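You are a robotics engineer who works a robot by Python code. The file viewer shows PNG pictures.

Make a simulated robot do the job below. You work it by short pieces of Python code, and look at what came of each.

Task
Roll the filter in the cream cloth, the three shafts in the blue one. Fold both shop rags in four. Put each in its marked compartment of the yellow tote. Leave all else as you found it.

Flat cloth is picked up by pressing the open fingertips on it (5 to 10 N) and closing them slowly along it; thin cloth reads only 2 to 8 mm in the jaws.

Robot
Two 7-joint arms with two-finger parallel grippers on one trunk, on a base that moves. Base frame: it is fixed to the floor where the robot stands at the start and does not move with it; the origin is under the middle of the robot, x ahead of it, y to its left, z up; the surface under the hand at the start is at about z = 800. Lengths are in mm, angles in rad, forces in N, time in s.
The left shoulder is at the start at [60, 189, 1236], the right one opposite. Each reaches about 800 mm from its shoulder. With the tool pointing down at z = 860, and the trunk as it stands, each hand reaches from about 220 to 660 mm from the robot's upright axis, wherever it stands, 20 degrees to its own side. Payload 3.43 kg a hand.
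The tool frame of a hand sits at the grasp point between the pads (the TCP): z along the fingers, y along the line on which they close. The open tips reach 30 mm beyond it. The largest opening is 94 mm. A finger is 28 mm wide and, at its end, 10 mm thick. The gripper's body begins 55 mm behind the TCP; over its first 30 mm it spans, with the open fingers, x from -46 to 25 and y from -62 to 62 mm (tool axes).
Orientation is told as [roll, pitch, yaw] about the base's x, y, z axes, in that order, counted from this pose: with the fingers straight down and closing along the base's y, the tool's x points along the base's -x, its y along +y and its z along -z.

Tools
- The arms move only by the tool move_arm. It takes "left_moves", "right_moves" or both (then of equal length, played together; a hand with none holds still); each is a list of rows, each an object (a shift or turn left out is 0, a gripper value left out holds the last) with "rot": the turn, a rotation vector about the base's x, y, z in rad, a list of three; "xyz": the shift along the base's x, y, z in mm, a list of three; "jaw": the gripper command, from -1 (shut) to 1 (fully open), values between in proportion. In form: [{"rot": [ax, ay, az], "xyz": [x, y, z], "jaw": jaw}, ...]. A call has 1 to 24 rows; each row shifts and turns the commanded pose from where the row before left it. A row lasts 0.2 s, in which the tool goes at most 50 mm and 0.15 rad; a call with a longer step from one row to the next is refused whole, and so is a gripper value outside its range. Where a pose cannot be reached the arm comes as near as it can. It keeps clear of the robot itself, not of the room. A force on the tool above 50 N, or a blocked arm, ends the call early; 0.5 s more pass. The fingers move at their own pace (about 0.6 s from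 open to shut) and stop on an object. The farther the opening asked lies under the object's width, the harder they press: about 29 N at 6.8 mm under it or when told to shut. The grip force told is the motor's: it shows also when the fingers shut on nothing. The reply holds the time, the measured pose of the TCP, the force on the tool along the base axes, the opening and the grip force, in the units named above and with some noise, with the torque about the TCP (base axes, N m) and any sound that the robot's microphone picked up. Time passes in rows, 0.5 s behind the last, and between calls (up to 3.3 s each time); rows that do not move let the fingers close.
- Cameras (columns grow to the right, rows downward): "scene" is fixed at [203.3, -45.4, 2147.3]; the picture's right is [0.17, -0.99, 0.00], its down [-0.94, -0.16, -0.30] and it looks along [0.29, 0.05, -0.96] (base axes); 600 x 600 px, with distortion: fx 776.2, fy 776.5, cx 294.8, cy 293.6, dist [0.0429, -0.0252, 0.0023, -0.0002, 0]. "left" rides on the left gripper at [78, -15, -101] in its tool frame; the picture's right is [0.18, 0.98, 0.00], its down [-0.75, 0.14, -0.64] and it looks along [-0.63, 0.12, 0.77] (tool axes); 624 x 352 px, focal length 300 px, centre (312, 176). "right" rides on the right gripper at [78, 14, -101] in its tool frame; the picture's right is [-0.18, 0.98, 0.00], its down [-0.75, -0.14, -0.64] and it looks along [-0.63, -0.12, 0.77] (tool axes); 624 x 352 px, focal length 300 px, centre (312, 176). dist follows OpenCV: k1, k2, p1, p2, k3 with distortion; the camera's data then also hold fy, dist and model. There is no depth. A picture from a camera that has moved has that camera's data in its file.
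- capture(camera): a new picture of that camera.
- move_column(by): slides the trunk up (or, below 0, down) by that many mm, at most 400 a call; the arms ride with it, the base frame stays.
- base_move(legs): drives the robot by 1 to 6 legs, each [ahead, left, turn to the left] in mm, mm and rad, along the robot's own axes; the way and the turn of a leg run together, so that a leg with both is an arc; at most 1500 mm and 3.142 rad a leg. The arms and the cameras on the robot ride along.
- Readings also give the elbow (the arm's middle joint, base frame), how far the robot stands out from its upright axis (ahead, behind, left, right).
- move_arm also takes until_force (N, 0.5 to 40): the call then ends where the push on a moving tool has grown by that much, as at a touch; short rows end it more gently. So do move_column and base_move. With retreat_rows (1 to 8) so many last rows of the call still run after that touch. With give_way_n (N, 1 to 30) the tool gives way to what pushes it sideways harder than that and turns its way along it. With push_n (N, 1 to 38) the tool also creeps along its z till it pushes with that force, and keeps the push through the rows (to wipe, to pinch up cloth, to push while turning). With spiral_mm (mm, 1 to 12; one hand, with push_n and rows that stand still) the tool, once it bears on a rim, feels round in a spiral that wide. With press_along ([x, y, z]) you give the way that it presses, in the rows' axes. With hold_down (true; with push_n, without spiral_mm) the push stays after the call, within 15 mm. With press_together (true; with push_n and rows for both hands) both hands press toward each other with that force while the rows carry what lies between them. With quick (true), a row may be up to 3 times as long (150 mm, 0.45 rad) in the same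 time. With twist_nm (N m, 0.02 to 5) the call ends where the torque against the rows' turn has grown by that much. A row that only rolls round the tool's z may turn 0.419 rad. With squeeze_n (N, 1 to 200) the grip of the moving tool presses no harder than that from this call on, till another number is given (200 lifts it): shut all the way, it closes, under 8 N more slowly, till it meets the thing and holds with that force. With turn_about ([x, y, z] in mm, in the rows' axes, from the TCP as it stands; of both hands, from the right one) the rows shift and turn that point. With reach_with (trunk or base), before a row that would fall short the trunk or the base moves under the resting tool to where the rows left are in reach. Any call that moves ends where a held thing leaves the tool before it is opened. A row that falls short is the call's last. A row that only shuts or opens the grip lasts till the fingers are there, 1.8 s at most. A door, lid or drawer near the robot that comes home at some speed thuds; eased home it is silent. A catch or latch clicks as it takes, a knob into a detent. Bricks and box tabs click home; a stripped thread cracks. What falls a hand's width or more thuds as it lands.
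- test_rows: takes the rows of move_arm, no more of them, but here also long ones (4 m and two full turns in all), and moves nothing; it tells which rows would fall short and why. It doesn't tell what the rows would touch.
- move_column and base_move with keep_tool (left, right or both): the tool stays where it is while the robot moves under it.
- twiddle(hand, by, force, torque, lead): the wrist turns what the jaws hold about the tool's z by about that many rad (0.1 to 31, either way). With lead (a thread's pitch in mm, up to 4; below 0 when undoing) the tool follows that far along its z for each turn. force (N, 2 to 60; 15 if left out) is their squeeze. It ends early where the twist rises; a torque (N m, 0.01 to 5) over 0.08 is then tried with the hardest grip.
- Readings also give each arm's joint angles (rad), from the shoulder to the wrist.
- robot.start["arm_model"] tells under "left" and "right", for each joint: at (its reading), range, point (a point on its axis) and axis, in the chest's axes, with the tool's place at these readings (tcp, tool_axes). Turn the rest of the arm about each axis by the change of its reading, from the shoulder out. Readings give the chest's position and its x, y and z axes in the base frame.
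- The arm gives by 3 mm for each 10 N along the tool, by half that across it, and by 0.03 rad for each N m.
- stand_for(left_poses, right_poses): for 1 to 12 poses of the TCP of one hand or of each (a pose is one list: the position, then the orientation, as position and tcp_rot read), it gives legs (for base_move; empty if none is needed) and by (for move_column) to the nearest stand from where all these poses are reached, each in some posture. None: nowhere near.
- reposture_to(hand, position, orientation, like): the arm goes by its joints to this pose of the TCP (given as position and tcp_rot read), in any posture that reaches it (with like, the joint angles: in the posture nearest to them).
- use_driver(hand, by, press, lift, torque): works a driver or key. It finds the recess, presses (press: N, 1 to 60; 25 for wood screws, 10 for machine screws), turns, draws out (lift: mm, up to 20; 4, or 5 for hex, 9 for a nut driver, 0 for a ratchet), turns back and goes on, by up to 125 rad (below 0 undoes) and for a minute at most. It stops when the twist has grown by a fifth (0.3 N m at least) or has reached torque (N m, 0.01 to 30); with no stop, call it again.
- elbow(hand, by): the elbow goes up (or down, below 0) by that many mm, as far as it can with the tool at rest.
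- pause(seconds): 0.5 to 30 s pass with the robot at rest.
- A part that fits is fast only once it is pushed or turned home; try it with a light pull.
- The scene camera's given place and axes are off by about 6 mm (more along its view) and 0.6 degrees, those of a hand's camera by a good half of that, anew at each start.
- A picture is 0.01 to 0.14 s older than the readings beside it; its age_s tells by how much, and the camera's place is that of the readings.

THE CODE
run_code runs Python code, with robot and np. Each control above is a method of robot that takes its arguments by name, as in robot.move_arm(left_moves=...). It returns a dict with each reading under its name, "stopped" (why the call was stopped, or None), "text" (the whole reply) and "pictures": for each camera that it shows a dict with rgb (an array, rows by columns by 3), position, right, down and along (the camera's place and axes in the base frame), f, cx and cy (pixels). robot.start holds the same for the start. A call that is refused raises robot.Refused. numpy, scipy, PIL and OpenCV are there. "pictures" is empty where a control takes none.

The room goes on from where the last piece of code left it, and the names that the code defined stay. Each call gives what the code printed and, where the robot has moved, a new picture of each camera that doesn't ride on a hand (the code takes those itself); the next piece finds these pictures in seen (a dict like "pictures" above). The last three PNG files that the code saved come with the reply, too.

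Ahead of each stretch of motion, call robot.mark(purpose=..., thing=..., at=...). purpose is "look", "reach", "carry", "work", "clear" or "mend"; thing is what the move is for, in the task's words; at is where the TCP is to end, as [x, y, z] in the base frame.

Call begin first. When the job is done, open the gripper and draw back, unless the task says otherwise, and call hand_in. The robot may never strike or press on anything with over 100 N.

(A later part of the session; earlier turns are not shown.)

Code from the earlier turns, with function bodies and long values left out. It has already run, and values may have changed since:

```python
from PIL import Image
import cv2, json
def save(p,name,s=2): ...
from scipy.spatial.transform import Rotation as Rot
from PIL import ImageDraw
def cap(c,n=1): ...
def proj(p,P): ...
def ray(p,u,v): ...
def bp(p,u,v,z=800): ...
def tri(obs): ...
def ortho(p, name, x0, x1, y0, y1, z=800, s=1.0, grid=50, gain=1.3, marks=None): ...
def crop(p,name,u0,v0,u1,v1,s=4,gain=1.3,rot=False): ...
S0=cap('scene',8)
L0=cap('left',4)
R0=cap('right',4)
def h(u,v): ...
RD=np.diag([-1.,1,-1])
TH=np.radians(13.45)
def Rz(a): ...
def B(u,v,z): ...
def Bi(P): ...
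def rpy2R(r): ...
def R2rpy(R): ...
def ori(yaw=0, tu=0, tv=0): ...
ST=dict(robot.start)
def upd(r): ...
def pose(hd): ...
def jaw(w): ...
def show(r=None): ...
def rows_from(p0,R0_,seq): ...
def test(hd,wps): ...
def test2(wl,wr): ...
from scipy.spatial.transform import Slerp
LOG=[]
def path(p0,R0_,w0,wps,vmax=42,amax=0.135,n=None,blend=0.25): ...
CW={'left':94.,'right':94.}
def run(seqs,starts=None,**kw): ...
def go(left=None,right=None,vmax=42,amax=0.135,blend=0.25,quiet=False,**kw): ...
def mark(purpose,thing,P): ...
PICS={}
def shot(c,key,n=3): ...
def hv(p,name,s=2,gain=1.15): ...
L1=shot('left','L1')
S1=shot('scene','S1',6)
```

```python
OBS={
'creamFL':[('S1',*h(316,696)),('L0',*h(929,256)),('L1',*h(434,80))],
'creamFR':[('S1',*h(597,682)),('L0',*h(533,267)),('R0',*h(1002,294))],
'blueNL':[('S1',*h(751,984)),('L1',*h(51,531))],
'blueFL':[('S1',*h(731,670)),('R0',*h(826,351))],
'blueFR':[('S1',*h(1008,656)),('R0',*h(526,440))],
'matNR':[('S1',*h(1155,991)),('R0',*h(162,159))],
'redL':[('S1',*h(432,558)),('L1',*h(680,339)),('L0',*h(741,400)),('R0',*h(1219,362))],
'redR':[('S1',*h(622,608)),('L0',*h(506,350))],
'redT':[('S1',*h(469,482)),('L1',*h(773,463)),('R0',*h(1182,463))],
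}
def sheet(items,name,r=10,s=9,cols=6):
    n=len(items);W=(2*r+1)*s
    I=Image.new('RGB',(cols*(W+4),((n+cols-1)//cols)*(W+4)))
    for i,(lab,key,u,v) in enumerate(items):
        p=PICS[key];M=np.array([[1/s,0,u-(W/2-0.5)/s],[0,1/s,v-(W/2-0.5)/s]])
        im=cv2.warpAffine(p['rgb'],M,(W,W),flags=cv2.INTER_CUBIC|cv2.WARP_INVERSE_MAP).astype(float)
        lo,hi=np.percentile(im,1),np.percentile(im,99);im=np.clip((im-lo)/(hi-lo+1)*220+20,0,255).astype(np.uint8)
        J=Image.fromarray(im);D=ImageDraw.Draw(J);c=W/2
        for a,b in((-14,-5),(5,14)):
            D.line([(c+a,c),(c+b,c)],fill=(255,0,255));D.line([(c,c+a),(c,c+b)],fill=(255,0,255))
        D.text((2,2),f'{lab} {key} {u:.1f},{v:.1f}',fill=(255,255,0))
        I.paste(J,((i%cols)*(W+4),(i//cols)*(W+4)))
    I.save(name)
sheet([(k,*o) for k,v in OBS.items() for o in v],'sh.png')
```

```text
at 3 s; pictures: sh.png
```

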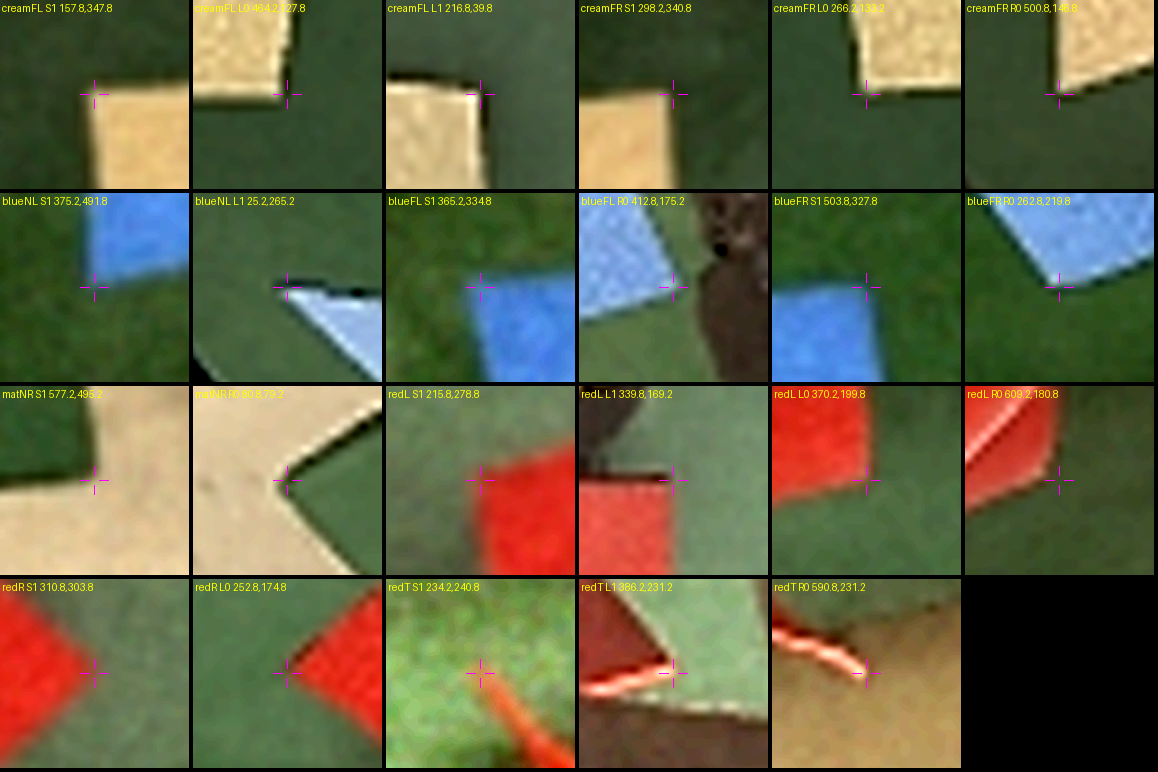

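```python
from scipy.optimize import least_squares
adj={('creamFL','S1'):(-.7,-.7),('creamFL','L0'):(-.8,.4),('creamFL','L1'):(0,-.5),('creamFR','S1'):(-.4,-.4),('creamFR','L0'):(-.5,0),('blueNL','S1'):(-.7,0),('blueNL','L1'):(-.7,0),
('blueFL','S1'):(-1.5,-.8),('blueFL','R0'):(.6,.7),('blueFR','S1'):(.2,-.3),('blueFR','R0'):(-.5,.2),('matNR','R0'):(-1,.5),('redL','S1'):(-1,-.6),('redL','R0'):(-1.3,-.5),('redL','L0'):(.3,0),('redT','S1'):(-.5,-1),('redT','L1'):(.5,-.5)}
for k,v in OBS.items():
    OBS[k]=[(a,u+adj.get((k,a),(0,0))[0],w+adj.get((k,a),(0,0))[1]) for a,u,w in v]
FLAT={'creamFL':1.5,'creamFR':1.5,'blueNL':1.5,'blueFL':1.5,'blueFR':1.5,'matNR':0}
# fingertip corners (camera side, inner edge): key, sign of tool y, width, pixel
TIPS=[('L0',-1,94.1,*h(440,177)),('L0',1,94.1,*h(831,242)),('L1',-1,79,*h(472,181)),('L1',1,79,*h(801,237)),('R0',-1,94.1,*h(416,261)),('R0',1,94.1,*h(817,194))]
CAL={c:np.zeros(6) for c in('scene','left','right')}
def cal(p,C=None):
    C=C or CAL; c=C[p['cam']]; q=dict(p)
    A=np.array([p['right'],p['down'],p['along']]).T
    U,_,Vt=np.linalg.svd(A);A=U@Vt
    q['position']=p['position']+A@c[:3]; A2=A@Rot.from_rotvec(c[3:]/1000).as_matrix()
    q['right'],q['down'],q['along']=A2.T
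    return q
ZT=800.;ZPRI=(800,6)
def adjust(verbose=True):
    global ZT,PT
    names=list(OBS)
    X0=[]
    for k in names:
        if len(OBS[k])>1: X0.append(tri([(cal(PICS[a]),u,v) for a,u,v in OBS[k]])[0])
        else: X0.append(bp(cal(PICS[OBS[k][0][0]]),*OBS[k][0][1:],ZT))
    keys=sorted({a for k in names for a,_,_ in OBS[k] if PICS[a]['cam']!='scene'})
    def unpack(x):
        C={'scene':x[0:6],'left':x[6:12],'right':x[12:18]}
        off=x[21:21+3*len(keys)].reshape(-1,3)
        return C,x[18],x[19],x[20],off,x[21+3*len(keys):].reshape(-1,3)
    def res(x,rep=False):
        C,zt,tx,tz,off,X=unpack(x);r=[]
        r+=list(C['scene']/[4,4,8,8,8,8])+list(C['left']/[3,3,3,6,6,6])+list(C['right']/[3,3,3,6,6,6])
        r+=[(zt-ZPRI[0])/ZPRI[1],(tx-12)/2.5,(tz-30)/1.0]+list((off/2.0).ravel())
        cp={a:cal(PICS[a],C) for a in {a for k in names for a,_,_ in OBS[k]}|{t[0] for t in TIPS}}
        for k,P in zip(names,X):
            es=[]
            for a,u,v in OBS[k]:
                o=off[keys.index(a)] if a in keys else 0
                e=proj(cp[a],P-o)-[u,v]; r+=list(e/(0.6 if PICS[a]['cam']=='scene' else 1.0)); es.append((a,e.round(1).tolist()))
            if k in FLAT: r.append((P[2]-zt-FLAT[k])/0.7)
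            if rep: print(k,Bi(P).round(1),es)
        for a,sg,w,u,v in TIPS:
            t,R=PICS[a]['tcp'];e=proj(cp[a],t+R@[tx,sg*w/2,tz])-[u,v];r+=list(e/1.5)
            if rep: print('tip',a,e.round(1))
        return np.nan_to_num(np.array(r),nan=100)
    x0=np.r_[CAL['scene'],CAL['left'],CAL['right'],ZT,12,30,np.zeros(3*len(keys)),np.ravel(X0)]
    s=least_squares(res,x0,loss='soft_l1',f_scale=2)
    C,zt,tx,tz,off,X=unpack(s.x)
    if verbose:
        res(s.x,True);print({k:v.round(1) for k,v in C.items()},'zt',zt,'tip',tx,tz,dict(zip(keys,off.round(1).tolist())),s.cost)
    CAL.update(C);ZT=zt;PT=dict(zip(names,X))
adjust()
def orthoB(p,name,u0,u1,v0,v1,z=None,s=2.0,grid=50,gain=1.25,marks=None):
    q=cal(p);q=dict(q)
    for k in('position','right','down','along'): q[k]=Bi(q[k])
    return ortho(q,name,u0,u1,v0,v1,z=ZT if z is None else z,s=s,grid=grid,gain=gain,marks=marks)
orthoB(S1,'o.png',200,780,-700,250,s=1.5)
orthoB(L1,'oL.png',480,750,-50,230,z=ZT+35,s=3.5,grid=20)
```

```text
creamFL [537.3 139.8 796.7] [('S1', [-0.0, -0.2]), ('L0', [-0.3, -0.4]), ('L1', [-0.0, -0.1])]
creamFR [ 532.6 -111.7  796.5] [('S1', [-0.1, 0.1]), ('L0', [-0.7, 0.5]), ('R0', [0.3, -0.3])]
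blueNL [ 263.2 -223.4  796.6] [('S1', [-0.1, 0.1]), ('L1', [0.1, 0.2])]
blueFL [ 537.  -230.9  796.6] [('S1', [0.2, -0.1]), ('R0', [0.3, -0.2])]
blueFR [ 532.9 -482.3  796.6] [('S1', [0.0, 0.0]), ('R0', [0.1, 0.1])]
matNR [ 237.9 -560.9  795.1] [('S1', [-0.0, -0.1]), ('R0', [-0.1, -0.1])]
redL [660.6  32.8 794.9] [('S1', [0.1, 0.1]), ('L1', [0.3, 0.2]), ('L0', [0.3, 0.1]), ('R0', [-0.0, -0.4])]
redR [ 599.8 -139.8  795.9] [('S1', [-0.0, -0.0]), ('L0', [-0.0, -0.0])]
redT [718.3  -7.2 834.6] [('S1', [-0.1, -0.0]), ('L1', [0.0, 0.2]), ('R0', [-0.1, -0.3])]
tip L0 [-0.3 -1.3]
tip L0 [-0.9  0.3]
tip L1 [ 1.2 -0.1]
tip L1 [0.1 0.3]
tip R0 [ 0.4 -0.4]
tip R0 [-0.8  1. ]
{'scene': array([-0.8, -1.6,  1.1, 10. , -4.4,  1.5]), 'left': array([-1.1, -0.8, -0. , -5.6, -3.9, -2.1]), 'right': array([-0.4, -2.5,  3.5, 18.3,  2.2, -7.8])} zt 795.1087813366411 tip 14.106922530998972 29.368522233408 {'L0': [1.1, -2.3, 0.5], 'L1': [1.5, -0.1, 1.4], 'R0': [-3.9, 2.1, -1.5]} 13.896911739030713
at 3 s; pictures: o.png, oL.png
```

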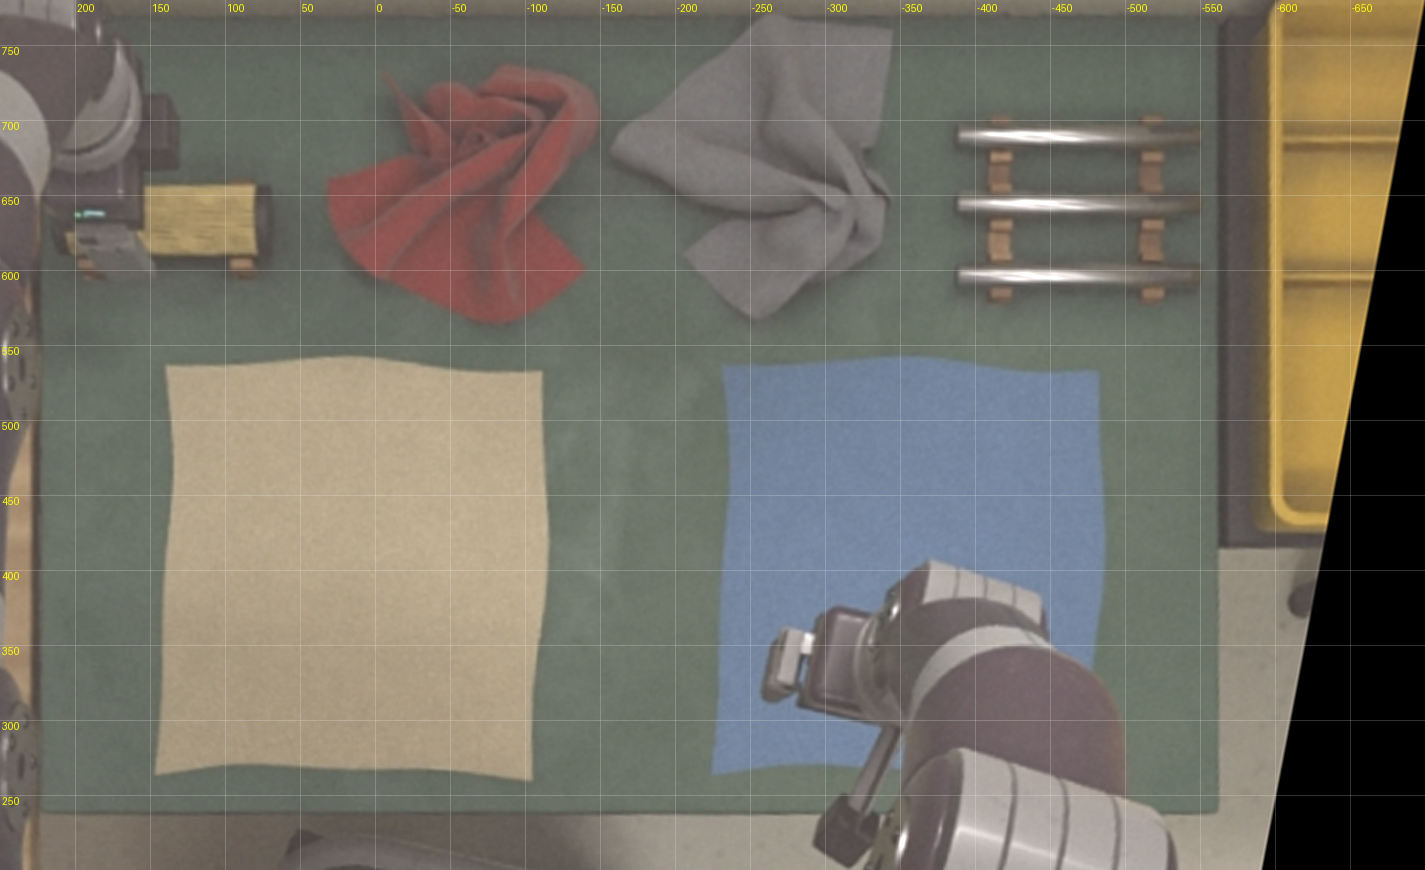

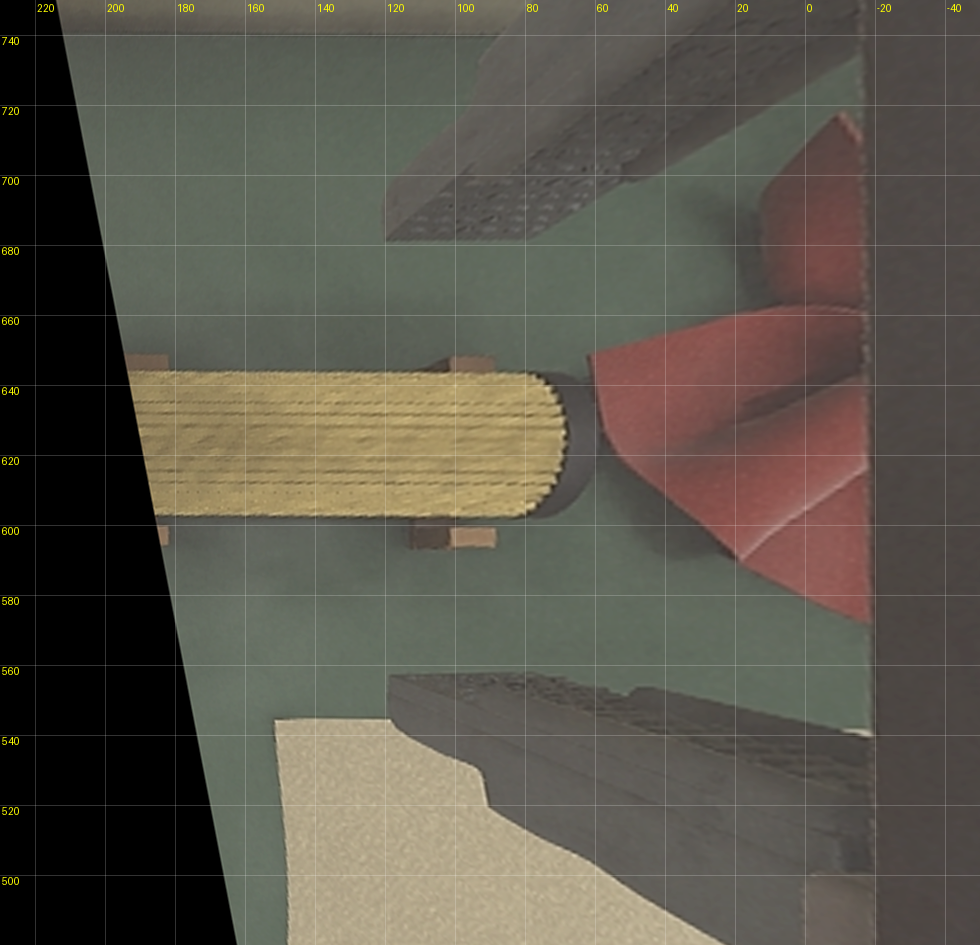

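```python
print(test('left',[(B(624,138,900),ori(-90)),(B(624,138,834),ori(-90))]))
go(left=[(B(624,138,880),None,76),(B(624,138,835),None,72)],vmax=30)
def grip(hd,w=0,sq=None,n=1,**kw):
    if sq is not None: kw['squeeze_n']=sq
    hs=[hd] if isinstance(hd,str) else hd
    r=upd(robot.move_arm(**{x+'_moves':[{'jaw':jaw(w)}]*n for x in hs},**kw))
    for x in hs: CW[x]=w
    show(r);return r
L2=shot('left','L2');hv(L2,'L2.png')
grip('left',0,15)
L3=shot('left','L3');hv(L3,'L3.png')
```

```text
every row is in reach
t 5.2 stopped None
  left uvz [623.6 138.5 836.1] rpy [ -0.2  -0.2 -89.8] F [ 0.   0.  -0.1] w 72.0 g 0.0
  right uvz [ 298.6 -291.3 1043.8] rpy [ -0.1  -0.3 -13.3] F [ 0.2 -0.3  0.1] w 94.1 g 0.1
  > left joints allow a turn about the tool's z of: [1.396, -4.538]
t 6.8 stopped None
  left uvz [624.  138.7 836.3] rpy [ -0.2  -0.2 -89.8] F [-0.5 -0.5  0.3] w 43.4 g 13.4
  right uvz [ 298.7 -291.4 1043.8] rpy [ -0.1  -0.3 -13.3] F [ 0.2 -0.3  0.2] w 94.1 g 0.1
  > left joints allow a turn about the tool's z of: [1.396, -4.538]
at 7 s; pictures: scene, L2.png, L3.png
```

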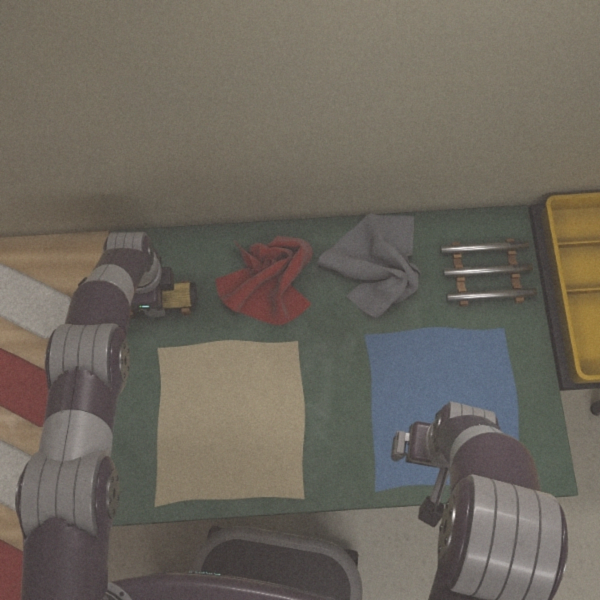

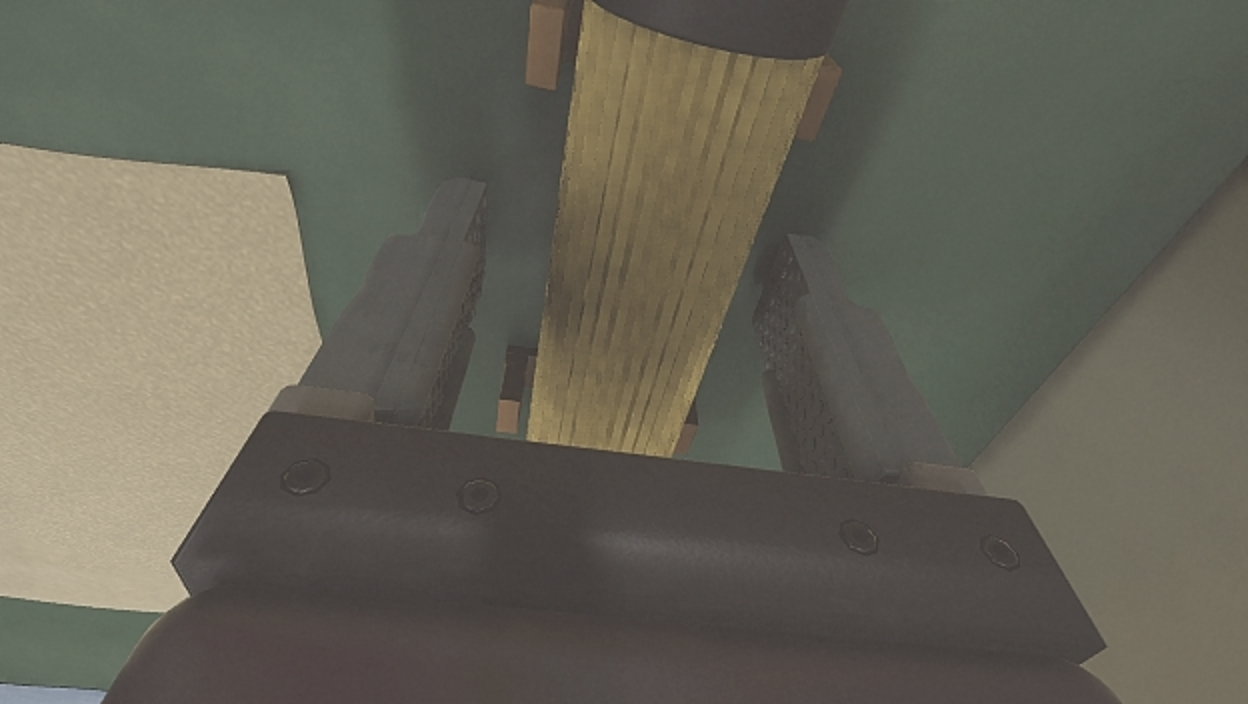

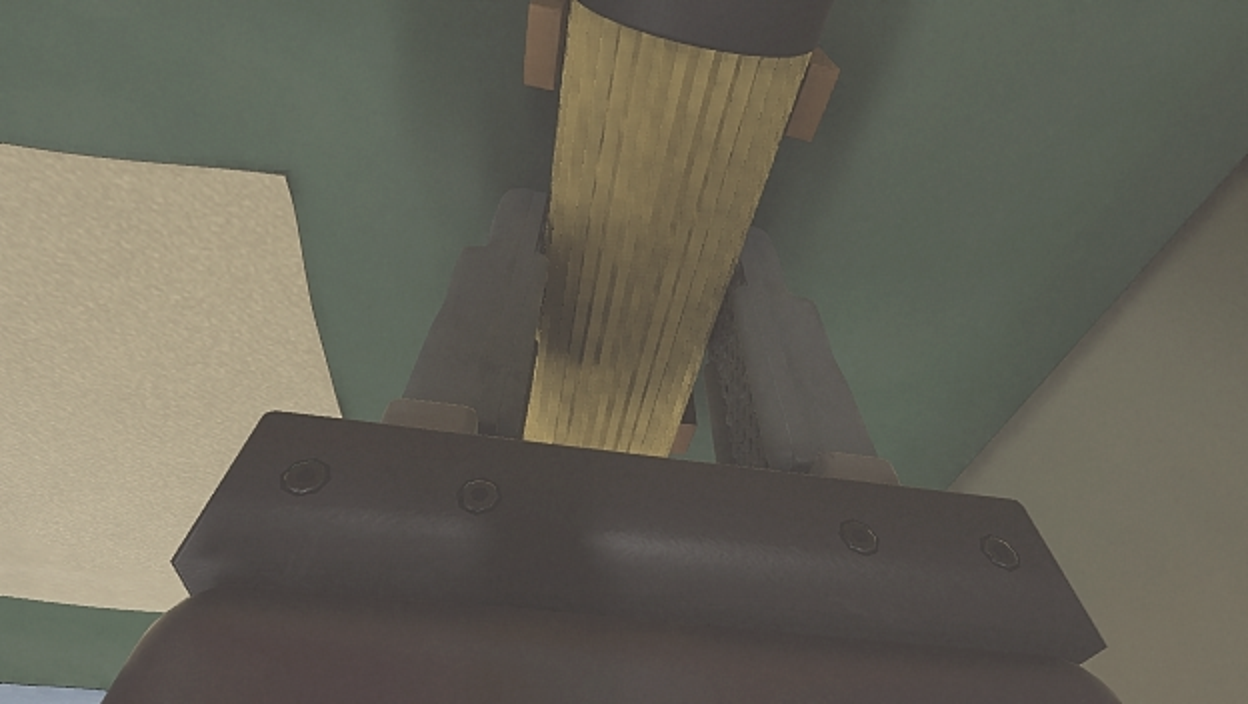

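```python
p=cal(L3)
def plane(p,a,b):
    n=np.cross(ray(p,*h(*a)),ray(p,*h(*b)));return n/np.linalg.norm(n)
n1=plane(p,(570,15),(526,430));n2=plane(p,(808,62),(672,450))
ax=np.cross(n1,n2);ax/=np.linalg.norm(ax)
if n1@n2<0:n2=-n2
half=np.arccos(n1@n2)/2; d=(n1-n2);d/=np.linalg.norm(d); d*=-np.sign(d[2])
for R in(22,22.5,23): print(R,Bi(ax).round(3),Bi(p['position']+d*R/np.sin(half)).round(1))
mark('carry','filter',B(402,16,830))
go(left=[(B(622,138,880),None,None),(B(420,26,875),None,None),(B(402,16,843),None,None)],vmax=35)
r=go(left=[(B(402,16,820),None,None)],vmax=3,until_force=2.0)
L4=shot('left','L4');hv(L4,'L4.png')
```

```text
22 [ 0.012 -1.     0.   ] [623.9 217.3 814.9]
22.5 [ 0.012 -1.     0.   ] [624.3 217.3 812.1]
23 [ 0.012 -1.     0.   ] [624.6 217.3 809.4]
t 9.1 stopped None
  left uvz [402.   15.2 842.6] rpy [ -0.1  -0.1 -89.9] F [-0.1 -0.4 -0.9] w 43.4 g 13.4
  right uvz [ 298.9 -292.  1043.6] rpy [ -0.1  -0.3 -13.3] F [-0.  -0.1  0.3] w 94.1 g 0.0
  > left joints allow a turn about the tool's z of: [4.712, -6.283]
t 10.7 stopped stopped in row 6 (left hand): the force on the tool changed by as much as was asked; the commanded pose now lies on the row's line, as far along as the tool got
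  left uvz [402.2  14.5 834. ] rpy [ -0.1  -0.1 -89.9] F [ 0.1 -0.2 -0.6] w 43.4 g 13.3
  right uvz [ 299.  -292.  1043.6] rpy [ -0.1  -0.3 -13.3] F [ 0.1  0.4 -0.1] w 94.1 g 0.1
  > left joints allow a turn about the tool's z of: [4.712, -6.283]
  > stopped in row 6 (left hand): the force on the tool changed by as much as was asked; the commanded pose now lies on the row's line, as far along as the tool got
at 11 s; pictures: scene, L4.png
```

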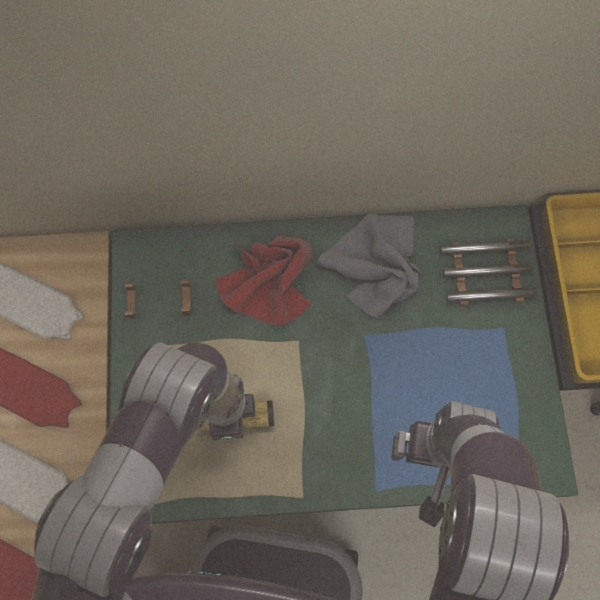

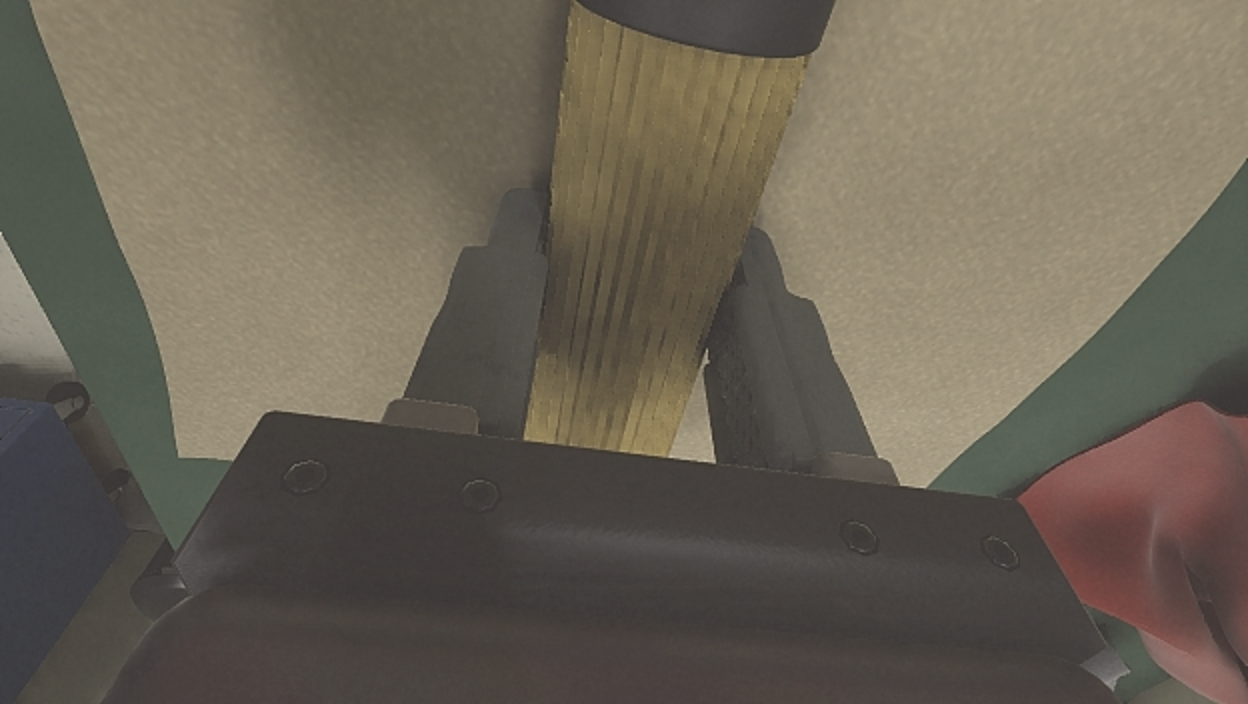

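```python
mark('clear','filter',B(402,16,895))
p,R=pose('left');CW['left']=43.4
run({'left':[(p,R,47),(p,R,54),(p+[0,0,3],R,62)]})
L5=shot('left','L5');hv(L5,'L5.png')
show()
S2=shot('scene','S2',6)
orthoB(S2,'o.png',200,600,-200,250,s=2.5)
```

```text
t 11.9 stopped None
  left uvz [401.5  15.  836.8] rpy [ -0.2  -0.1 -89.9] F [ 0.2 -0.4  0. ] w 62.1 g 0.1
  right uvz [ 298.6 -292.  1043.6] rpy [ -0.1  -0.3 -13.3] F [ 0.3  0.4 -0.3] w 94.1 g 0.0
  > left joints allow a turn about the tool's z of: [4.712, -6.283]
at 12 s; pictures: scene, L5.png, o.png
```

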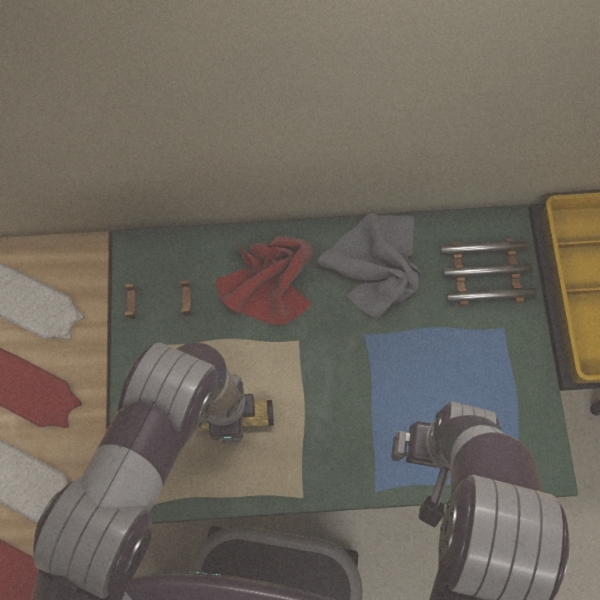

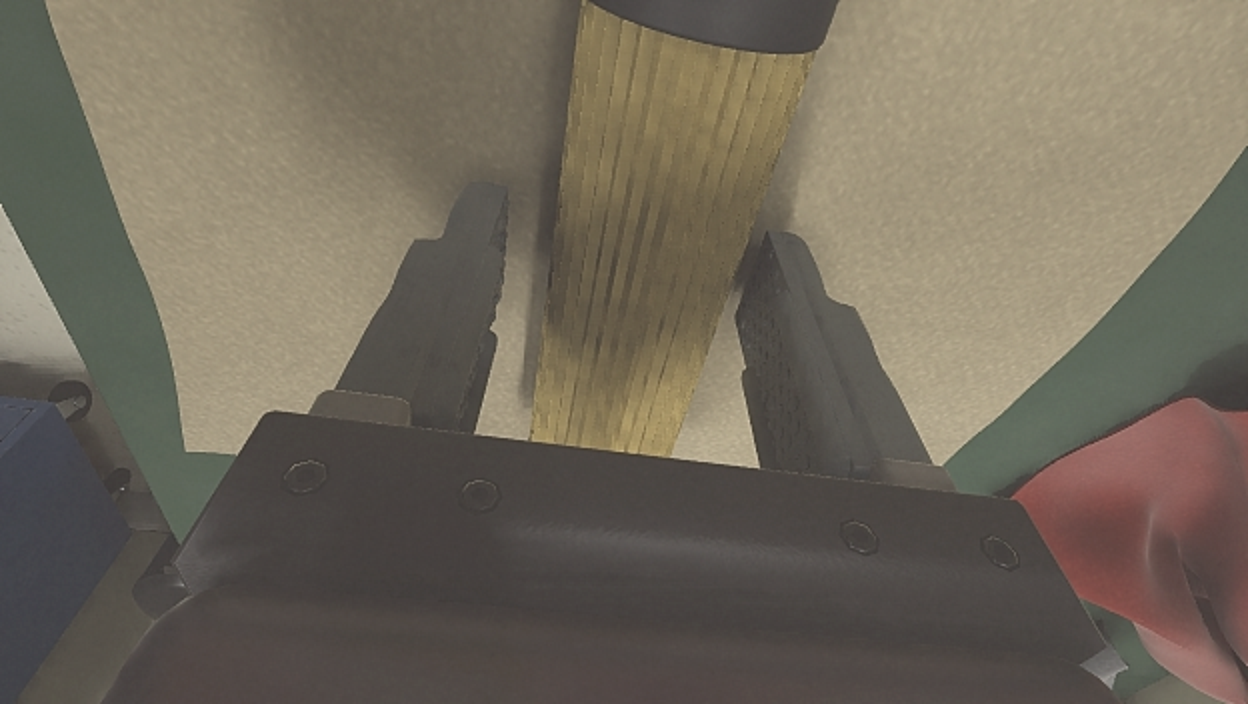

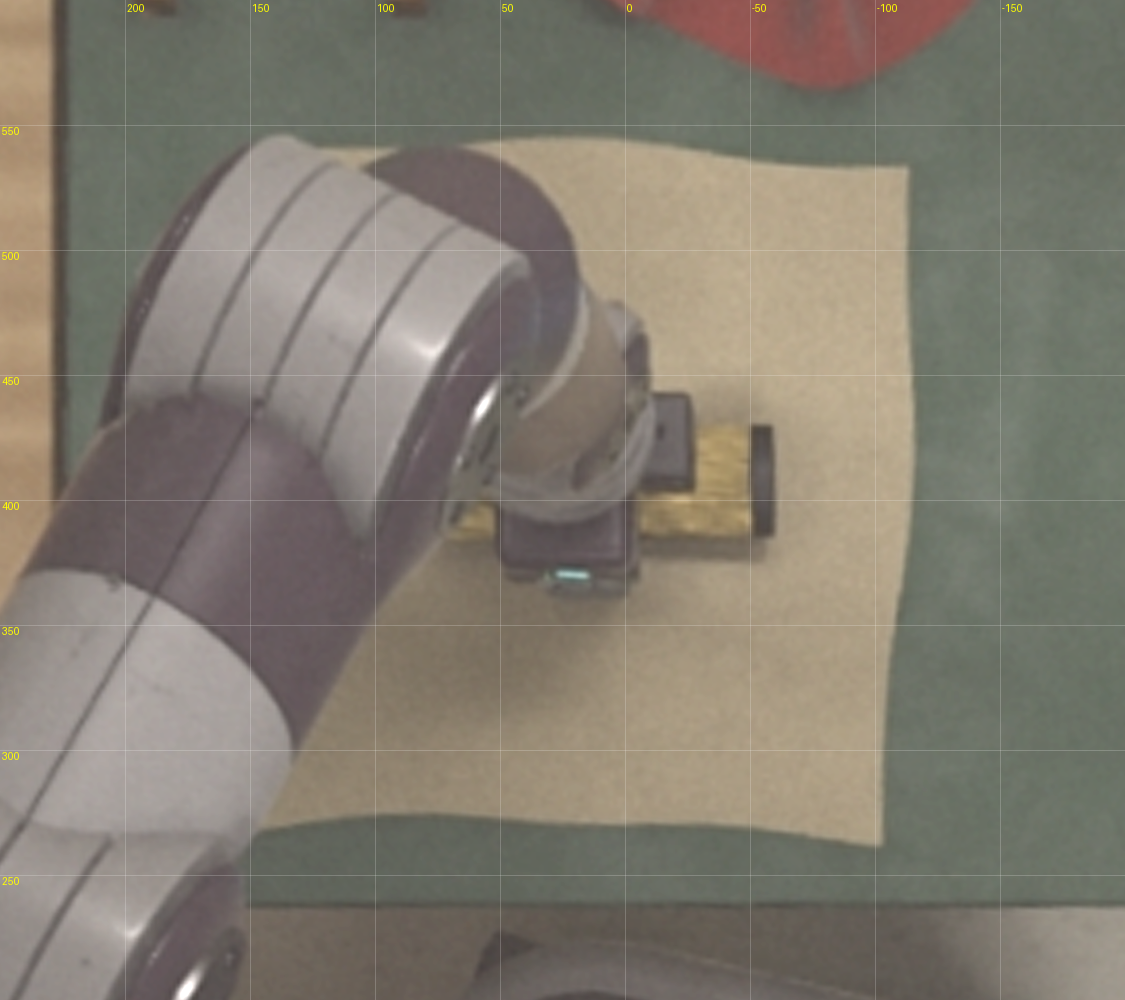

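```python
print(ST['left_joint angles'],ST['right_joint angles'])
wl=[(B(401,15,892),None,62),(B(330,80,890),None,40),(B(300,92,852),None,34)]
wr=[(B(296,-110,920),ori(70),45),(B(295,-62,852),ori(90),34)]
print(test2([(q,ori(-90)) for q,_,_ in wl],[(B(297,-200,980),ori(30))]+[(q,Q) for q,Q,_ in wr]))
mark('reach','cream cloth',B(298,15,826))
go(left=wl,right=wr)
print(ST['left_joint angles'],ST['right_joint angles'],ST['chest position'])
L6=shot('left','L6');hv(L6,'L6.png');R6=shot('right','R6');hv(R6,'R6.png')
```

```text
[-0.241, 0.885, 0.63, 1.56, 0.038, 0.066, -1.133] [0.084, 0.316, 0.328, 2.154, -0.003, 0.337, -0.084]
every row is in reach
t 17.6 stopped None
  left uvz [300.2  93.  851.9] rpy [ -0.1  -0.2 -89.9] F [ 0.1 -0.1 -0.1] w 33.3 g 0.1
  right uvz [293.4 -61.6 853.3] rpy [ 0.3  0.  90. ] F [0.5 0.4 0.2] w 33.0 g 0.0
  > left joints allow a turn about the tool's z of: [1.745, -4.189]
  > right joints allow a turn about the tool's z of: [6.283, -4.712]
[-0.134, 0.59, 1.023, 1.784, -0.014, -0.257, -1.187] [-0.688, 0.887, 0.513, 1.778, -0.044, -0.037, -1.075] [1.6, 0.7, 1237.5]
at 18 s; pictures: scene, L6.png, R6.png
```

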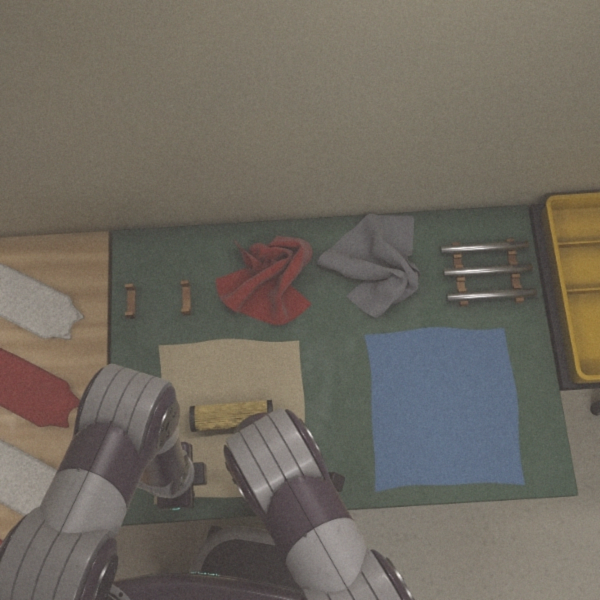

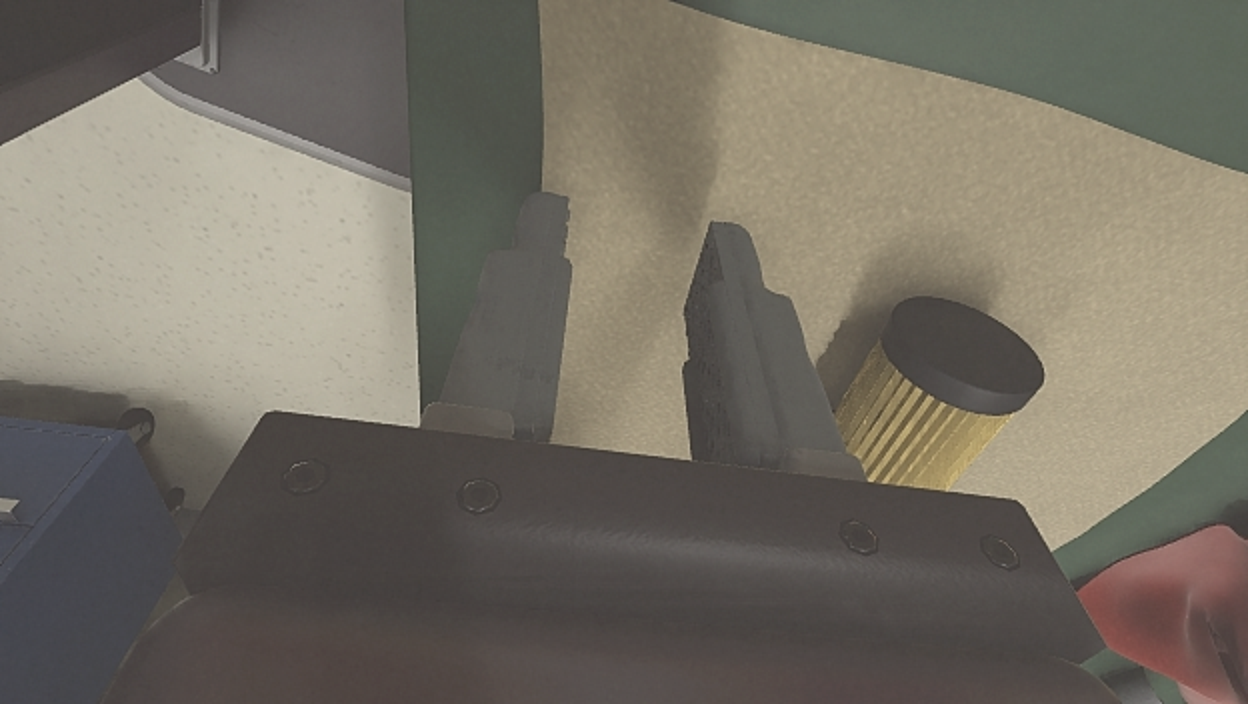

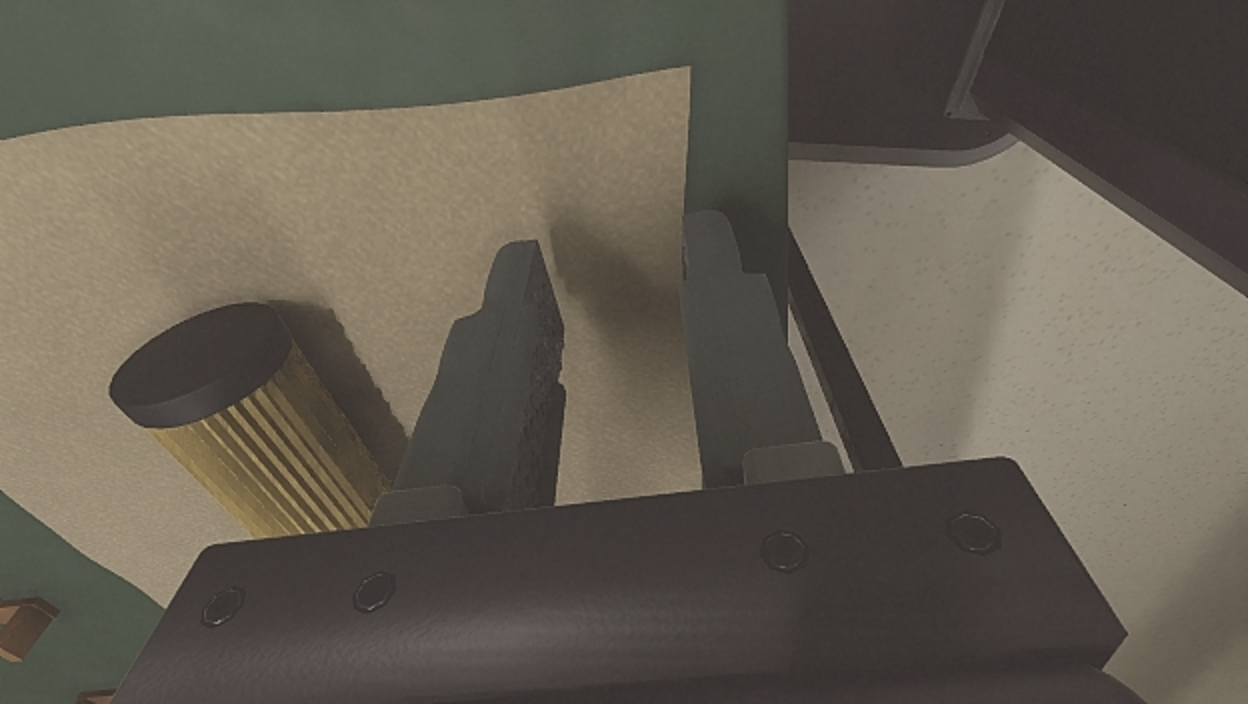

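```python
S3=shot('scene','S3',6)
TIPS+=[('L6',-1,33.3,*h(568,197)),('L6',1,33.3,*h(712,222)),('R6',-1,33,*h(537,240)),('R6',1,33,*h(682,216))]
OBS['creamNR']=[('S2',303.2,497.6),('R6',*h(691,66)),('L4',*h(177,458)),('L5',*h(185,452))];FLAT['creamNR']=1.5
OBS['creamFL'].append(('L2',*h(287,176)))
sheet([(k,*o) for k in('creamNR','creamFL') for o in OBS[k]]+[('tip',t[0],t[3],t[4]) for t in TIPS],'sh.png')
adjust()
def foot(hd,p=None,w=None):
    t,R=pose(hd) if p is None else p['tcp'];w=ST[hd+'_width'] if w is None else w
    return [Bi(t+R@[x,s*(w/2+d),30]) for x in(-14,14) for s in(-1,1) for d in(0,10)]
a=orthoB(L6,None,220,440,0,180,z=ZT+1.5,s=3.5,grid=20,marks=foot('left'))
b=orthoB(R6,None,220,440,-150,30,z=ZT+1.5,s=3.5,grid=20,marks=foot('right'))
def side(name,*ims):
    I=Image.new('RGB',(sum(i.width for i in ims)+6*len(ims),max(i.height for i in ims)));x=0
    for i in ims: I.paste(i,(x,0));x+=i.width+6
    I.save(name)
side('o.png',a,b)
```

```text
creamFL [538.  140.5 798.1] [('S1', [0.1, -0.1]), ('L0', [-0.3, -0.3]), ('L1', [0.1, -0.2]), ('L2', [-0.0, -0.0])]
creamFR [ 533.  -109.9  797.8] [('S1', [-0.0, 0.1]), ('L0', [-0.5, 0.5]), ('R0', [0.4, -0.2])]
blueNL [ 264.9 -220.8  797.9] [('S1', [0.0, -0.1]), ('L1', [-0.2, 0.0])]
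blueFL [ 537.1 -228.6  797.9] [('S1', [0.2, -0.0]), ('R0', [0.5, -0.2])]
blueFR [ 532.6 -478.8  797.9] [('S1', [0.1, 0.1]), ('R0', [0.2, 0.1])]
matNR [ 238.8 -556.5  796.4] [('S1', [0.0, -0.1]), ('R0', [-0.0, -0.2])]
redL [660.6  34.  796.5] [('S1', [0.1, 0.1]), ('L1', [0.3, 0.3]), ('L0', [0.4, 0.2]), ('R0', [-0.1, -0.4])]
redR [ 599.8 -137.9  797.6] [('S1', [0.0, 0.0]), ('L0', [0.1, 0.0])]
redT [718.2  -5.9 836. ] [('S1', [-0.2, 0.0]), ('L1', [0.1, 0.3]), ('R0', [-0.2, -0.3])]
creamNR [ 263.2 -100.2  798. ] [('S2', [-0.4, -0.1]), ('R6', [0.4, -0.1]), ('L4', [0.2, 0.1]), ('L5', [0.2, 0.1])]
tip L0 [-1.1 -1.4]
tip L0 [-0.9  0.3]
tip L1 [ 0.5 -0.2]
tip L1 [-0.   0.2]
tip R0 [-1.   1.5]
tip R0 [-2.7  2.9]
tip L6 [2.  0.2]
tip L6 [-1.  -0.2]
tip R6 [ 2.1 -1.8]
tip R6 [-0.2 -1.1]
{'scene': array([-1.6, -1.8,  5.6, 10.2, -5.2,  3.5]), 'left': array([-1.1, -0.8,  0.5, -7.1, -2.9, -1.5]), 'right': array([ 0.2, -3.1,  3.4, 18. ,  3.2, -6.1])} zt 796.4340285713524 tip 13.82762504470347 29.253939153663776 {'L0': [1.3, -1.3, 0.7], 'L1': [1.2, 0.8, 1.9], 'L2': [-0.2, 0.2, -0.1], 'L4': [1.8, -0.5, -0.2], 'L5': [1.6, -0.5, -0.0], 'R0': [-3.1, 3.4, -1.6], 'R6': [-6.0, -2.0, -0.0]} 25.19733738621413
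at 18 s; pictures: sh.png, o.png
```

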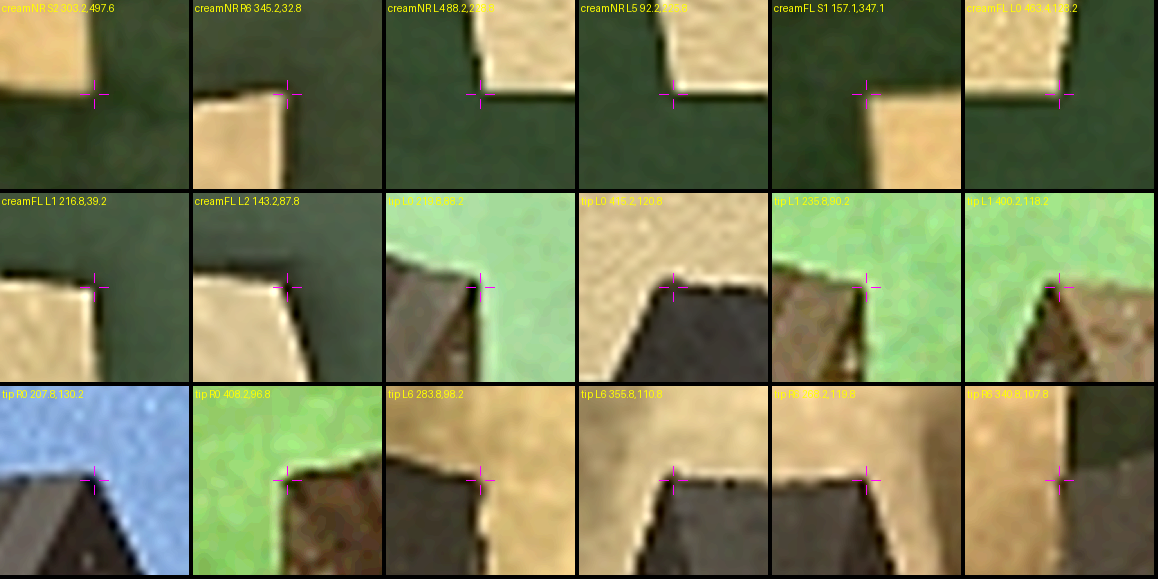

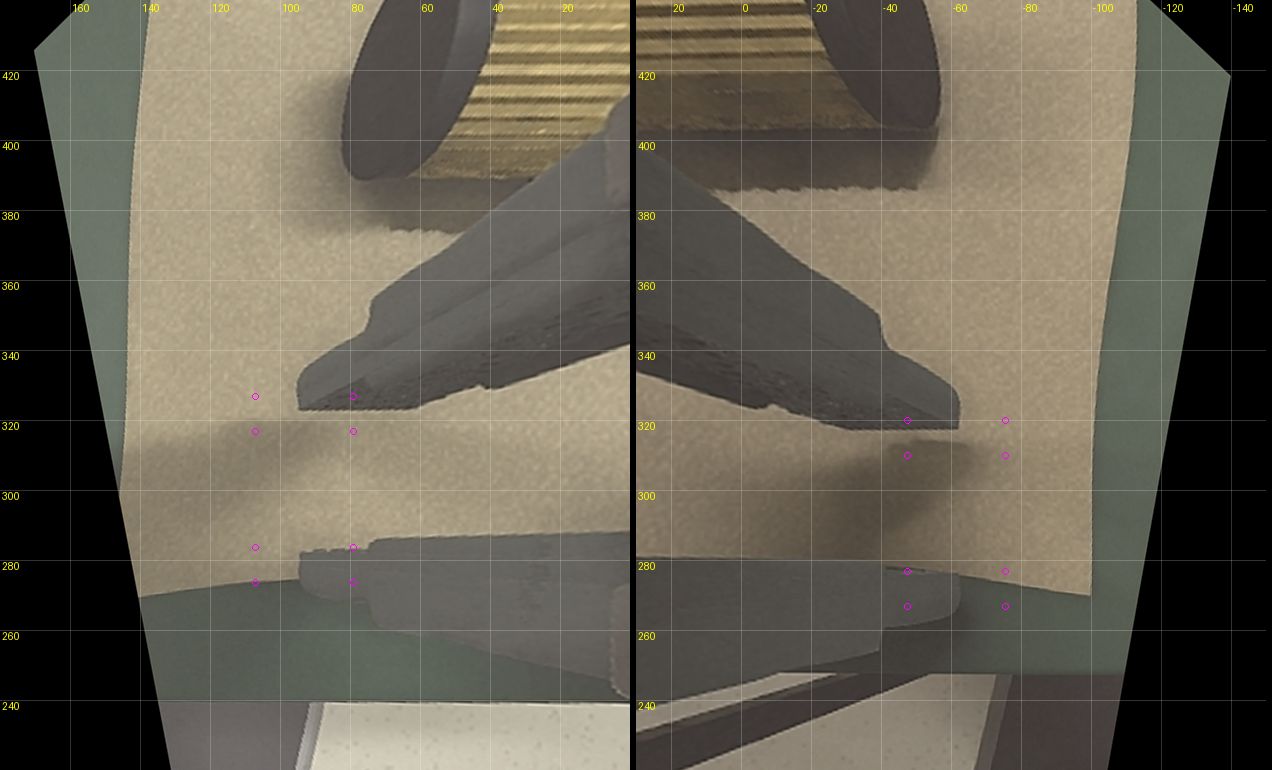

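```python
mark('work','cream cloth',B(315,15,827))
go(left=[(B(301,92,833),ori(-90),None)],right=[(B(302.5,-62,834),ori(90),None)],vmax=12,quiet=True)
Z=[{'xyz':[0,0,0]}]
r=upd(robot.move_arm(left_moves=Z*5,right_moves=Z*5,push_n=7,squeeze_n=200));show(r)
L7=shot('left','L7');hv(L7,'L7.png');R7=shot('right','R7');hv(R7,'R7.png')
```

```text
t 20.4 stopped None
  left uvz [302.1  91.1 829.6] rpy [ -0.4   0.2 -89.9] F [-0.5 -0.5  4.5] w 33.3 g 0.6
  right uvz [303.  -62.1 831.2] rpy [-0.2  0.  90.1] F [-0.6  1.4  5. ] w 33.0 g 0.2
  > left joints allow a turn about the tool's z of: [1.745, -4.189]
  > right joints allow a turn about the tool's z of: [6.283, -4.712]
at 20 s; pictures: scene, L7.png, R7.png
```

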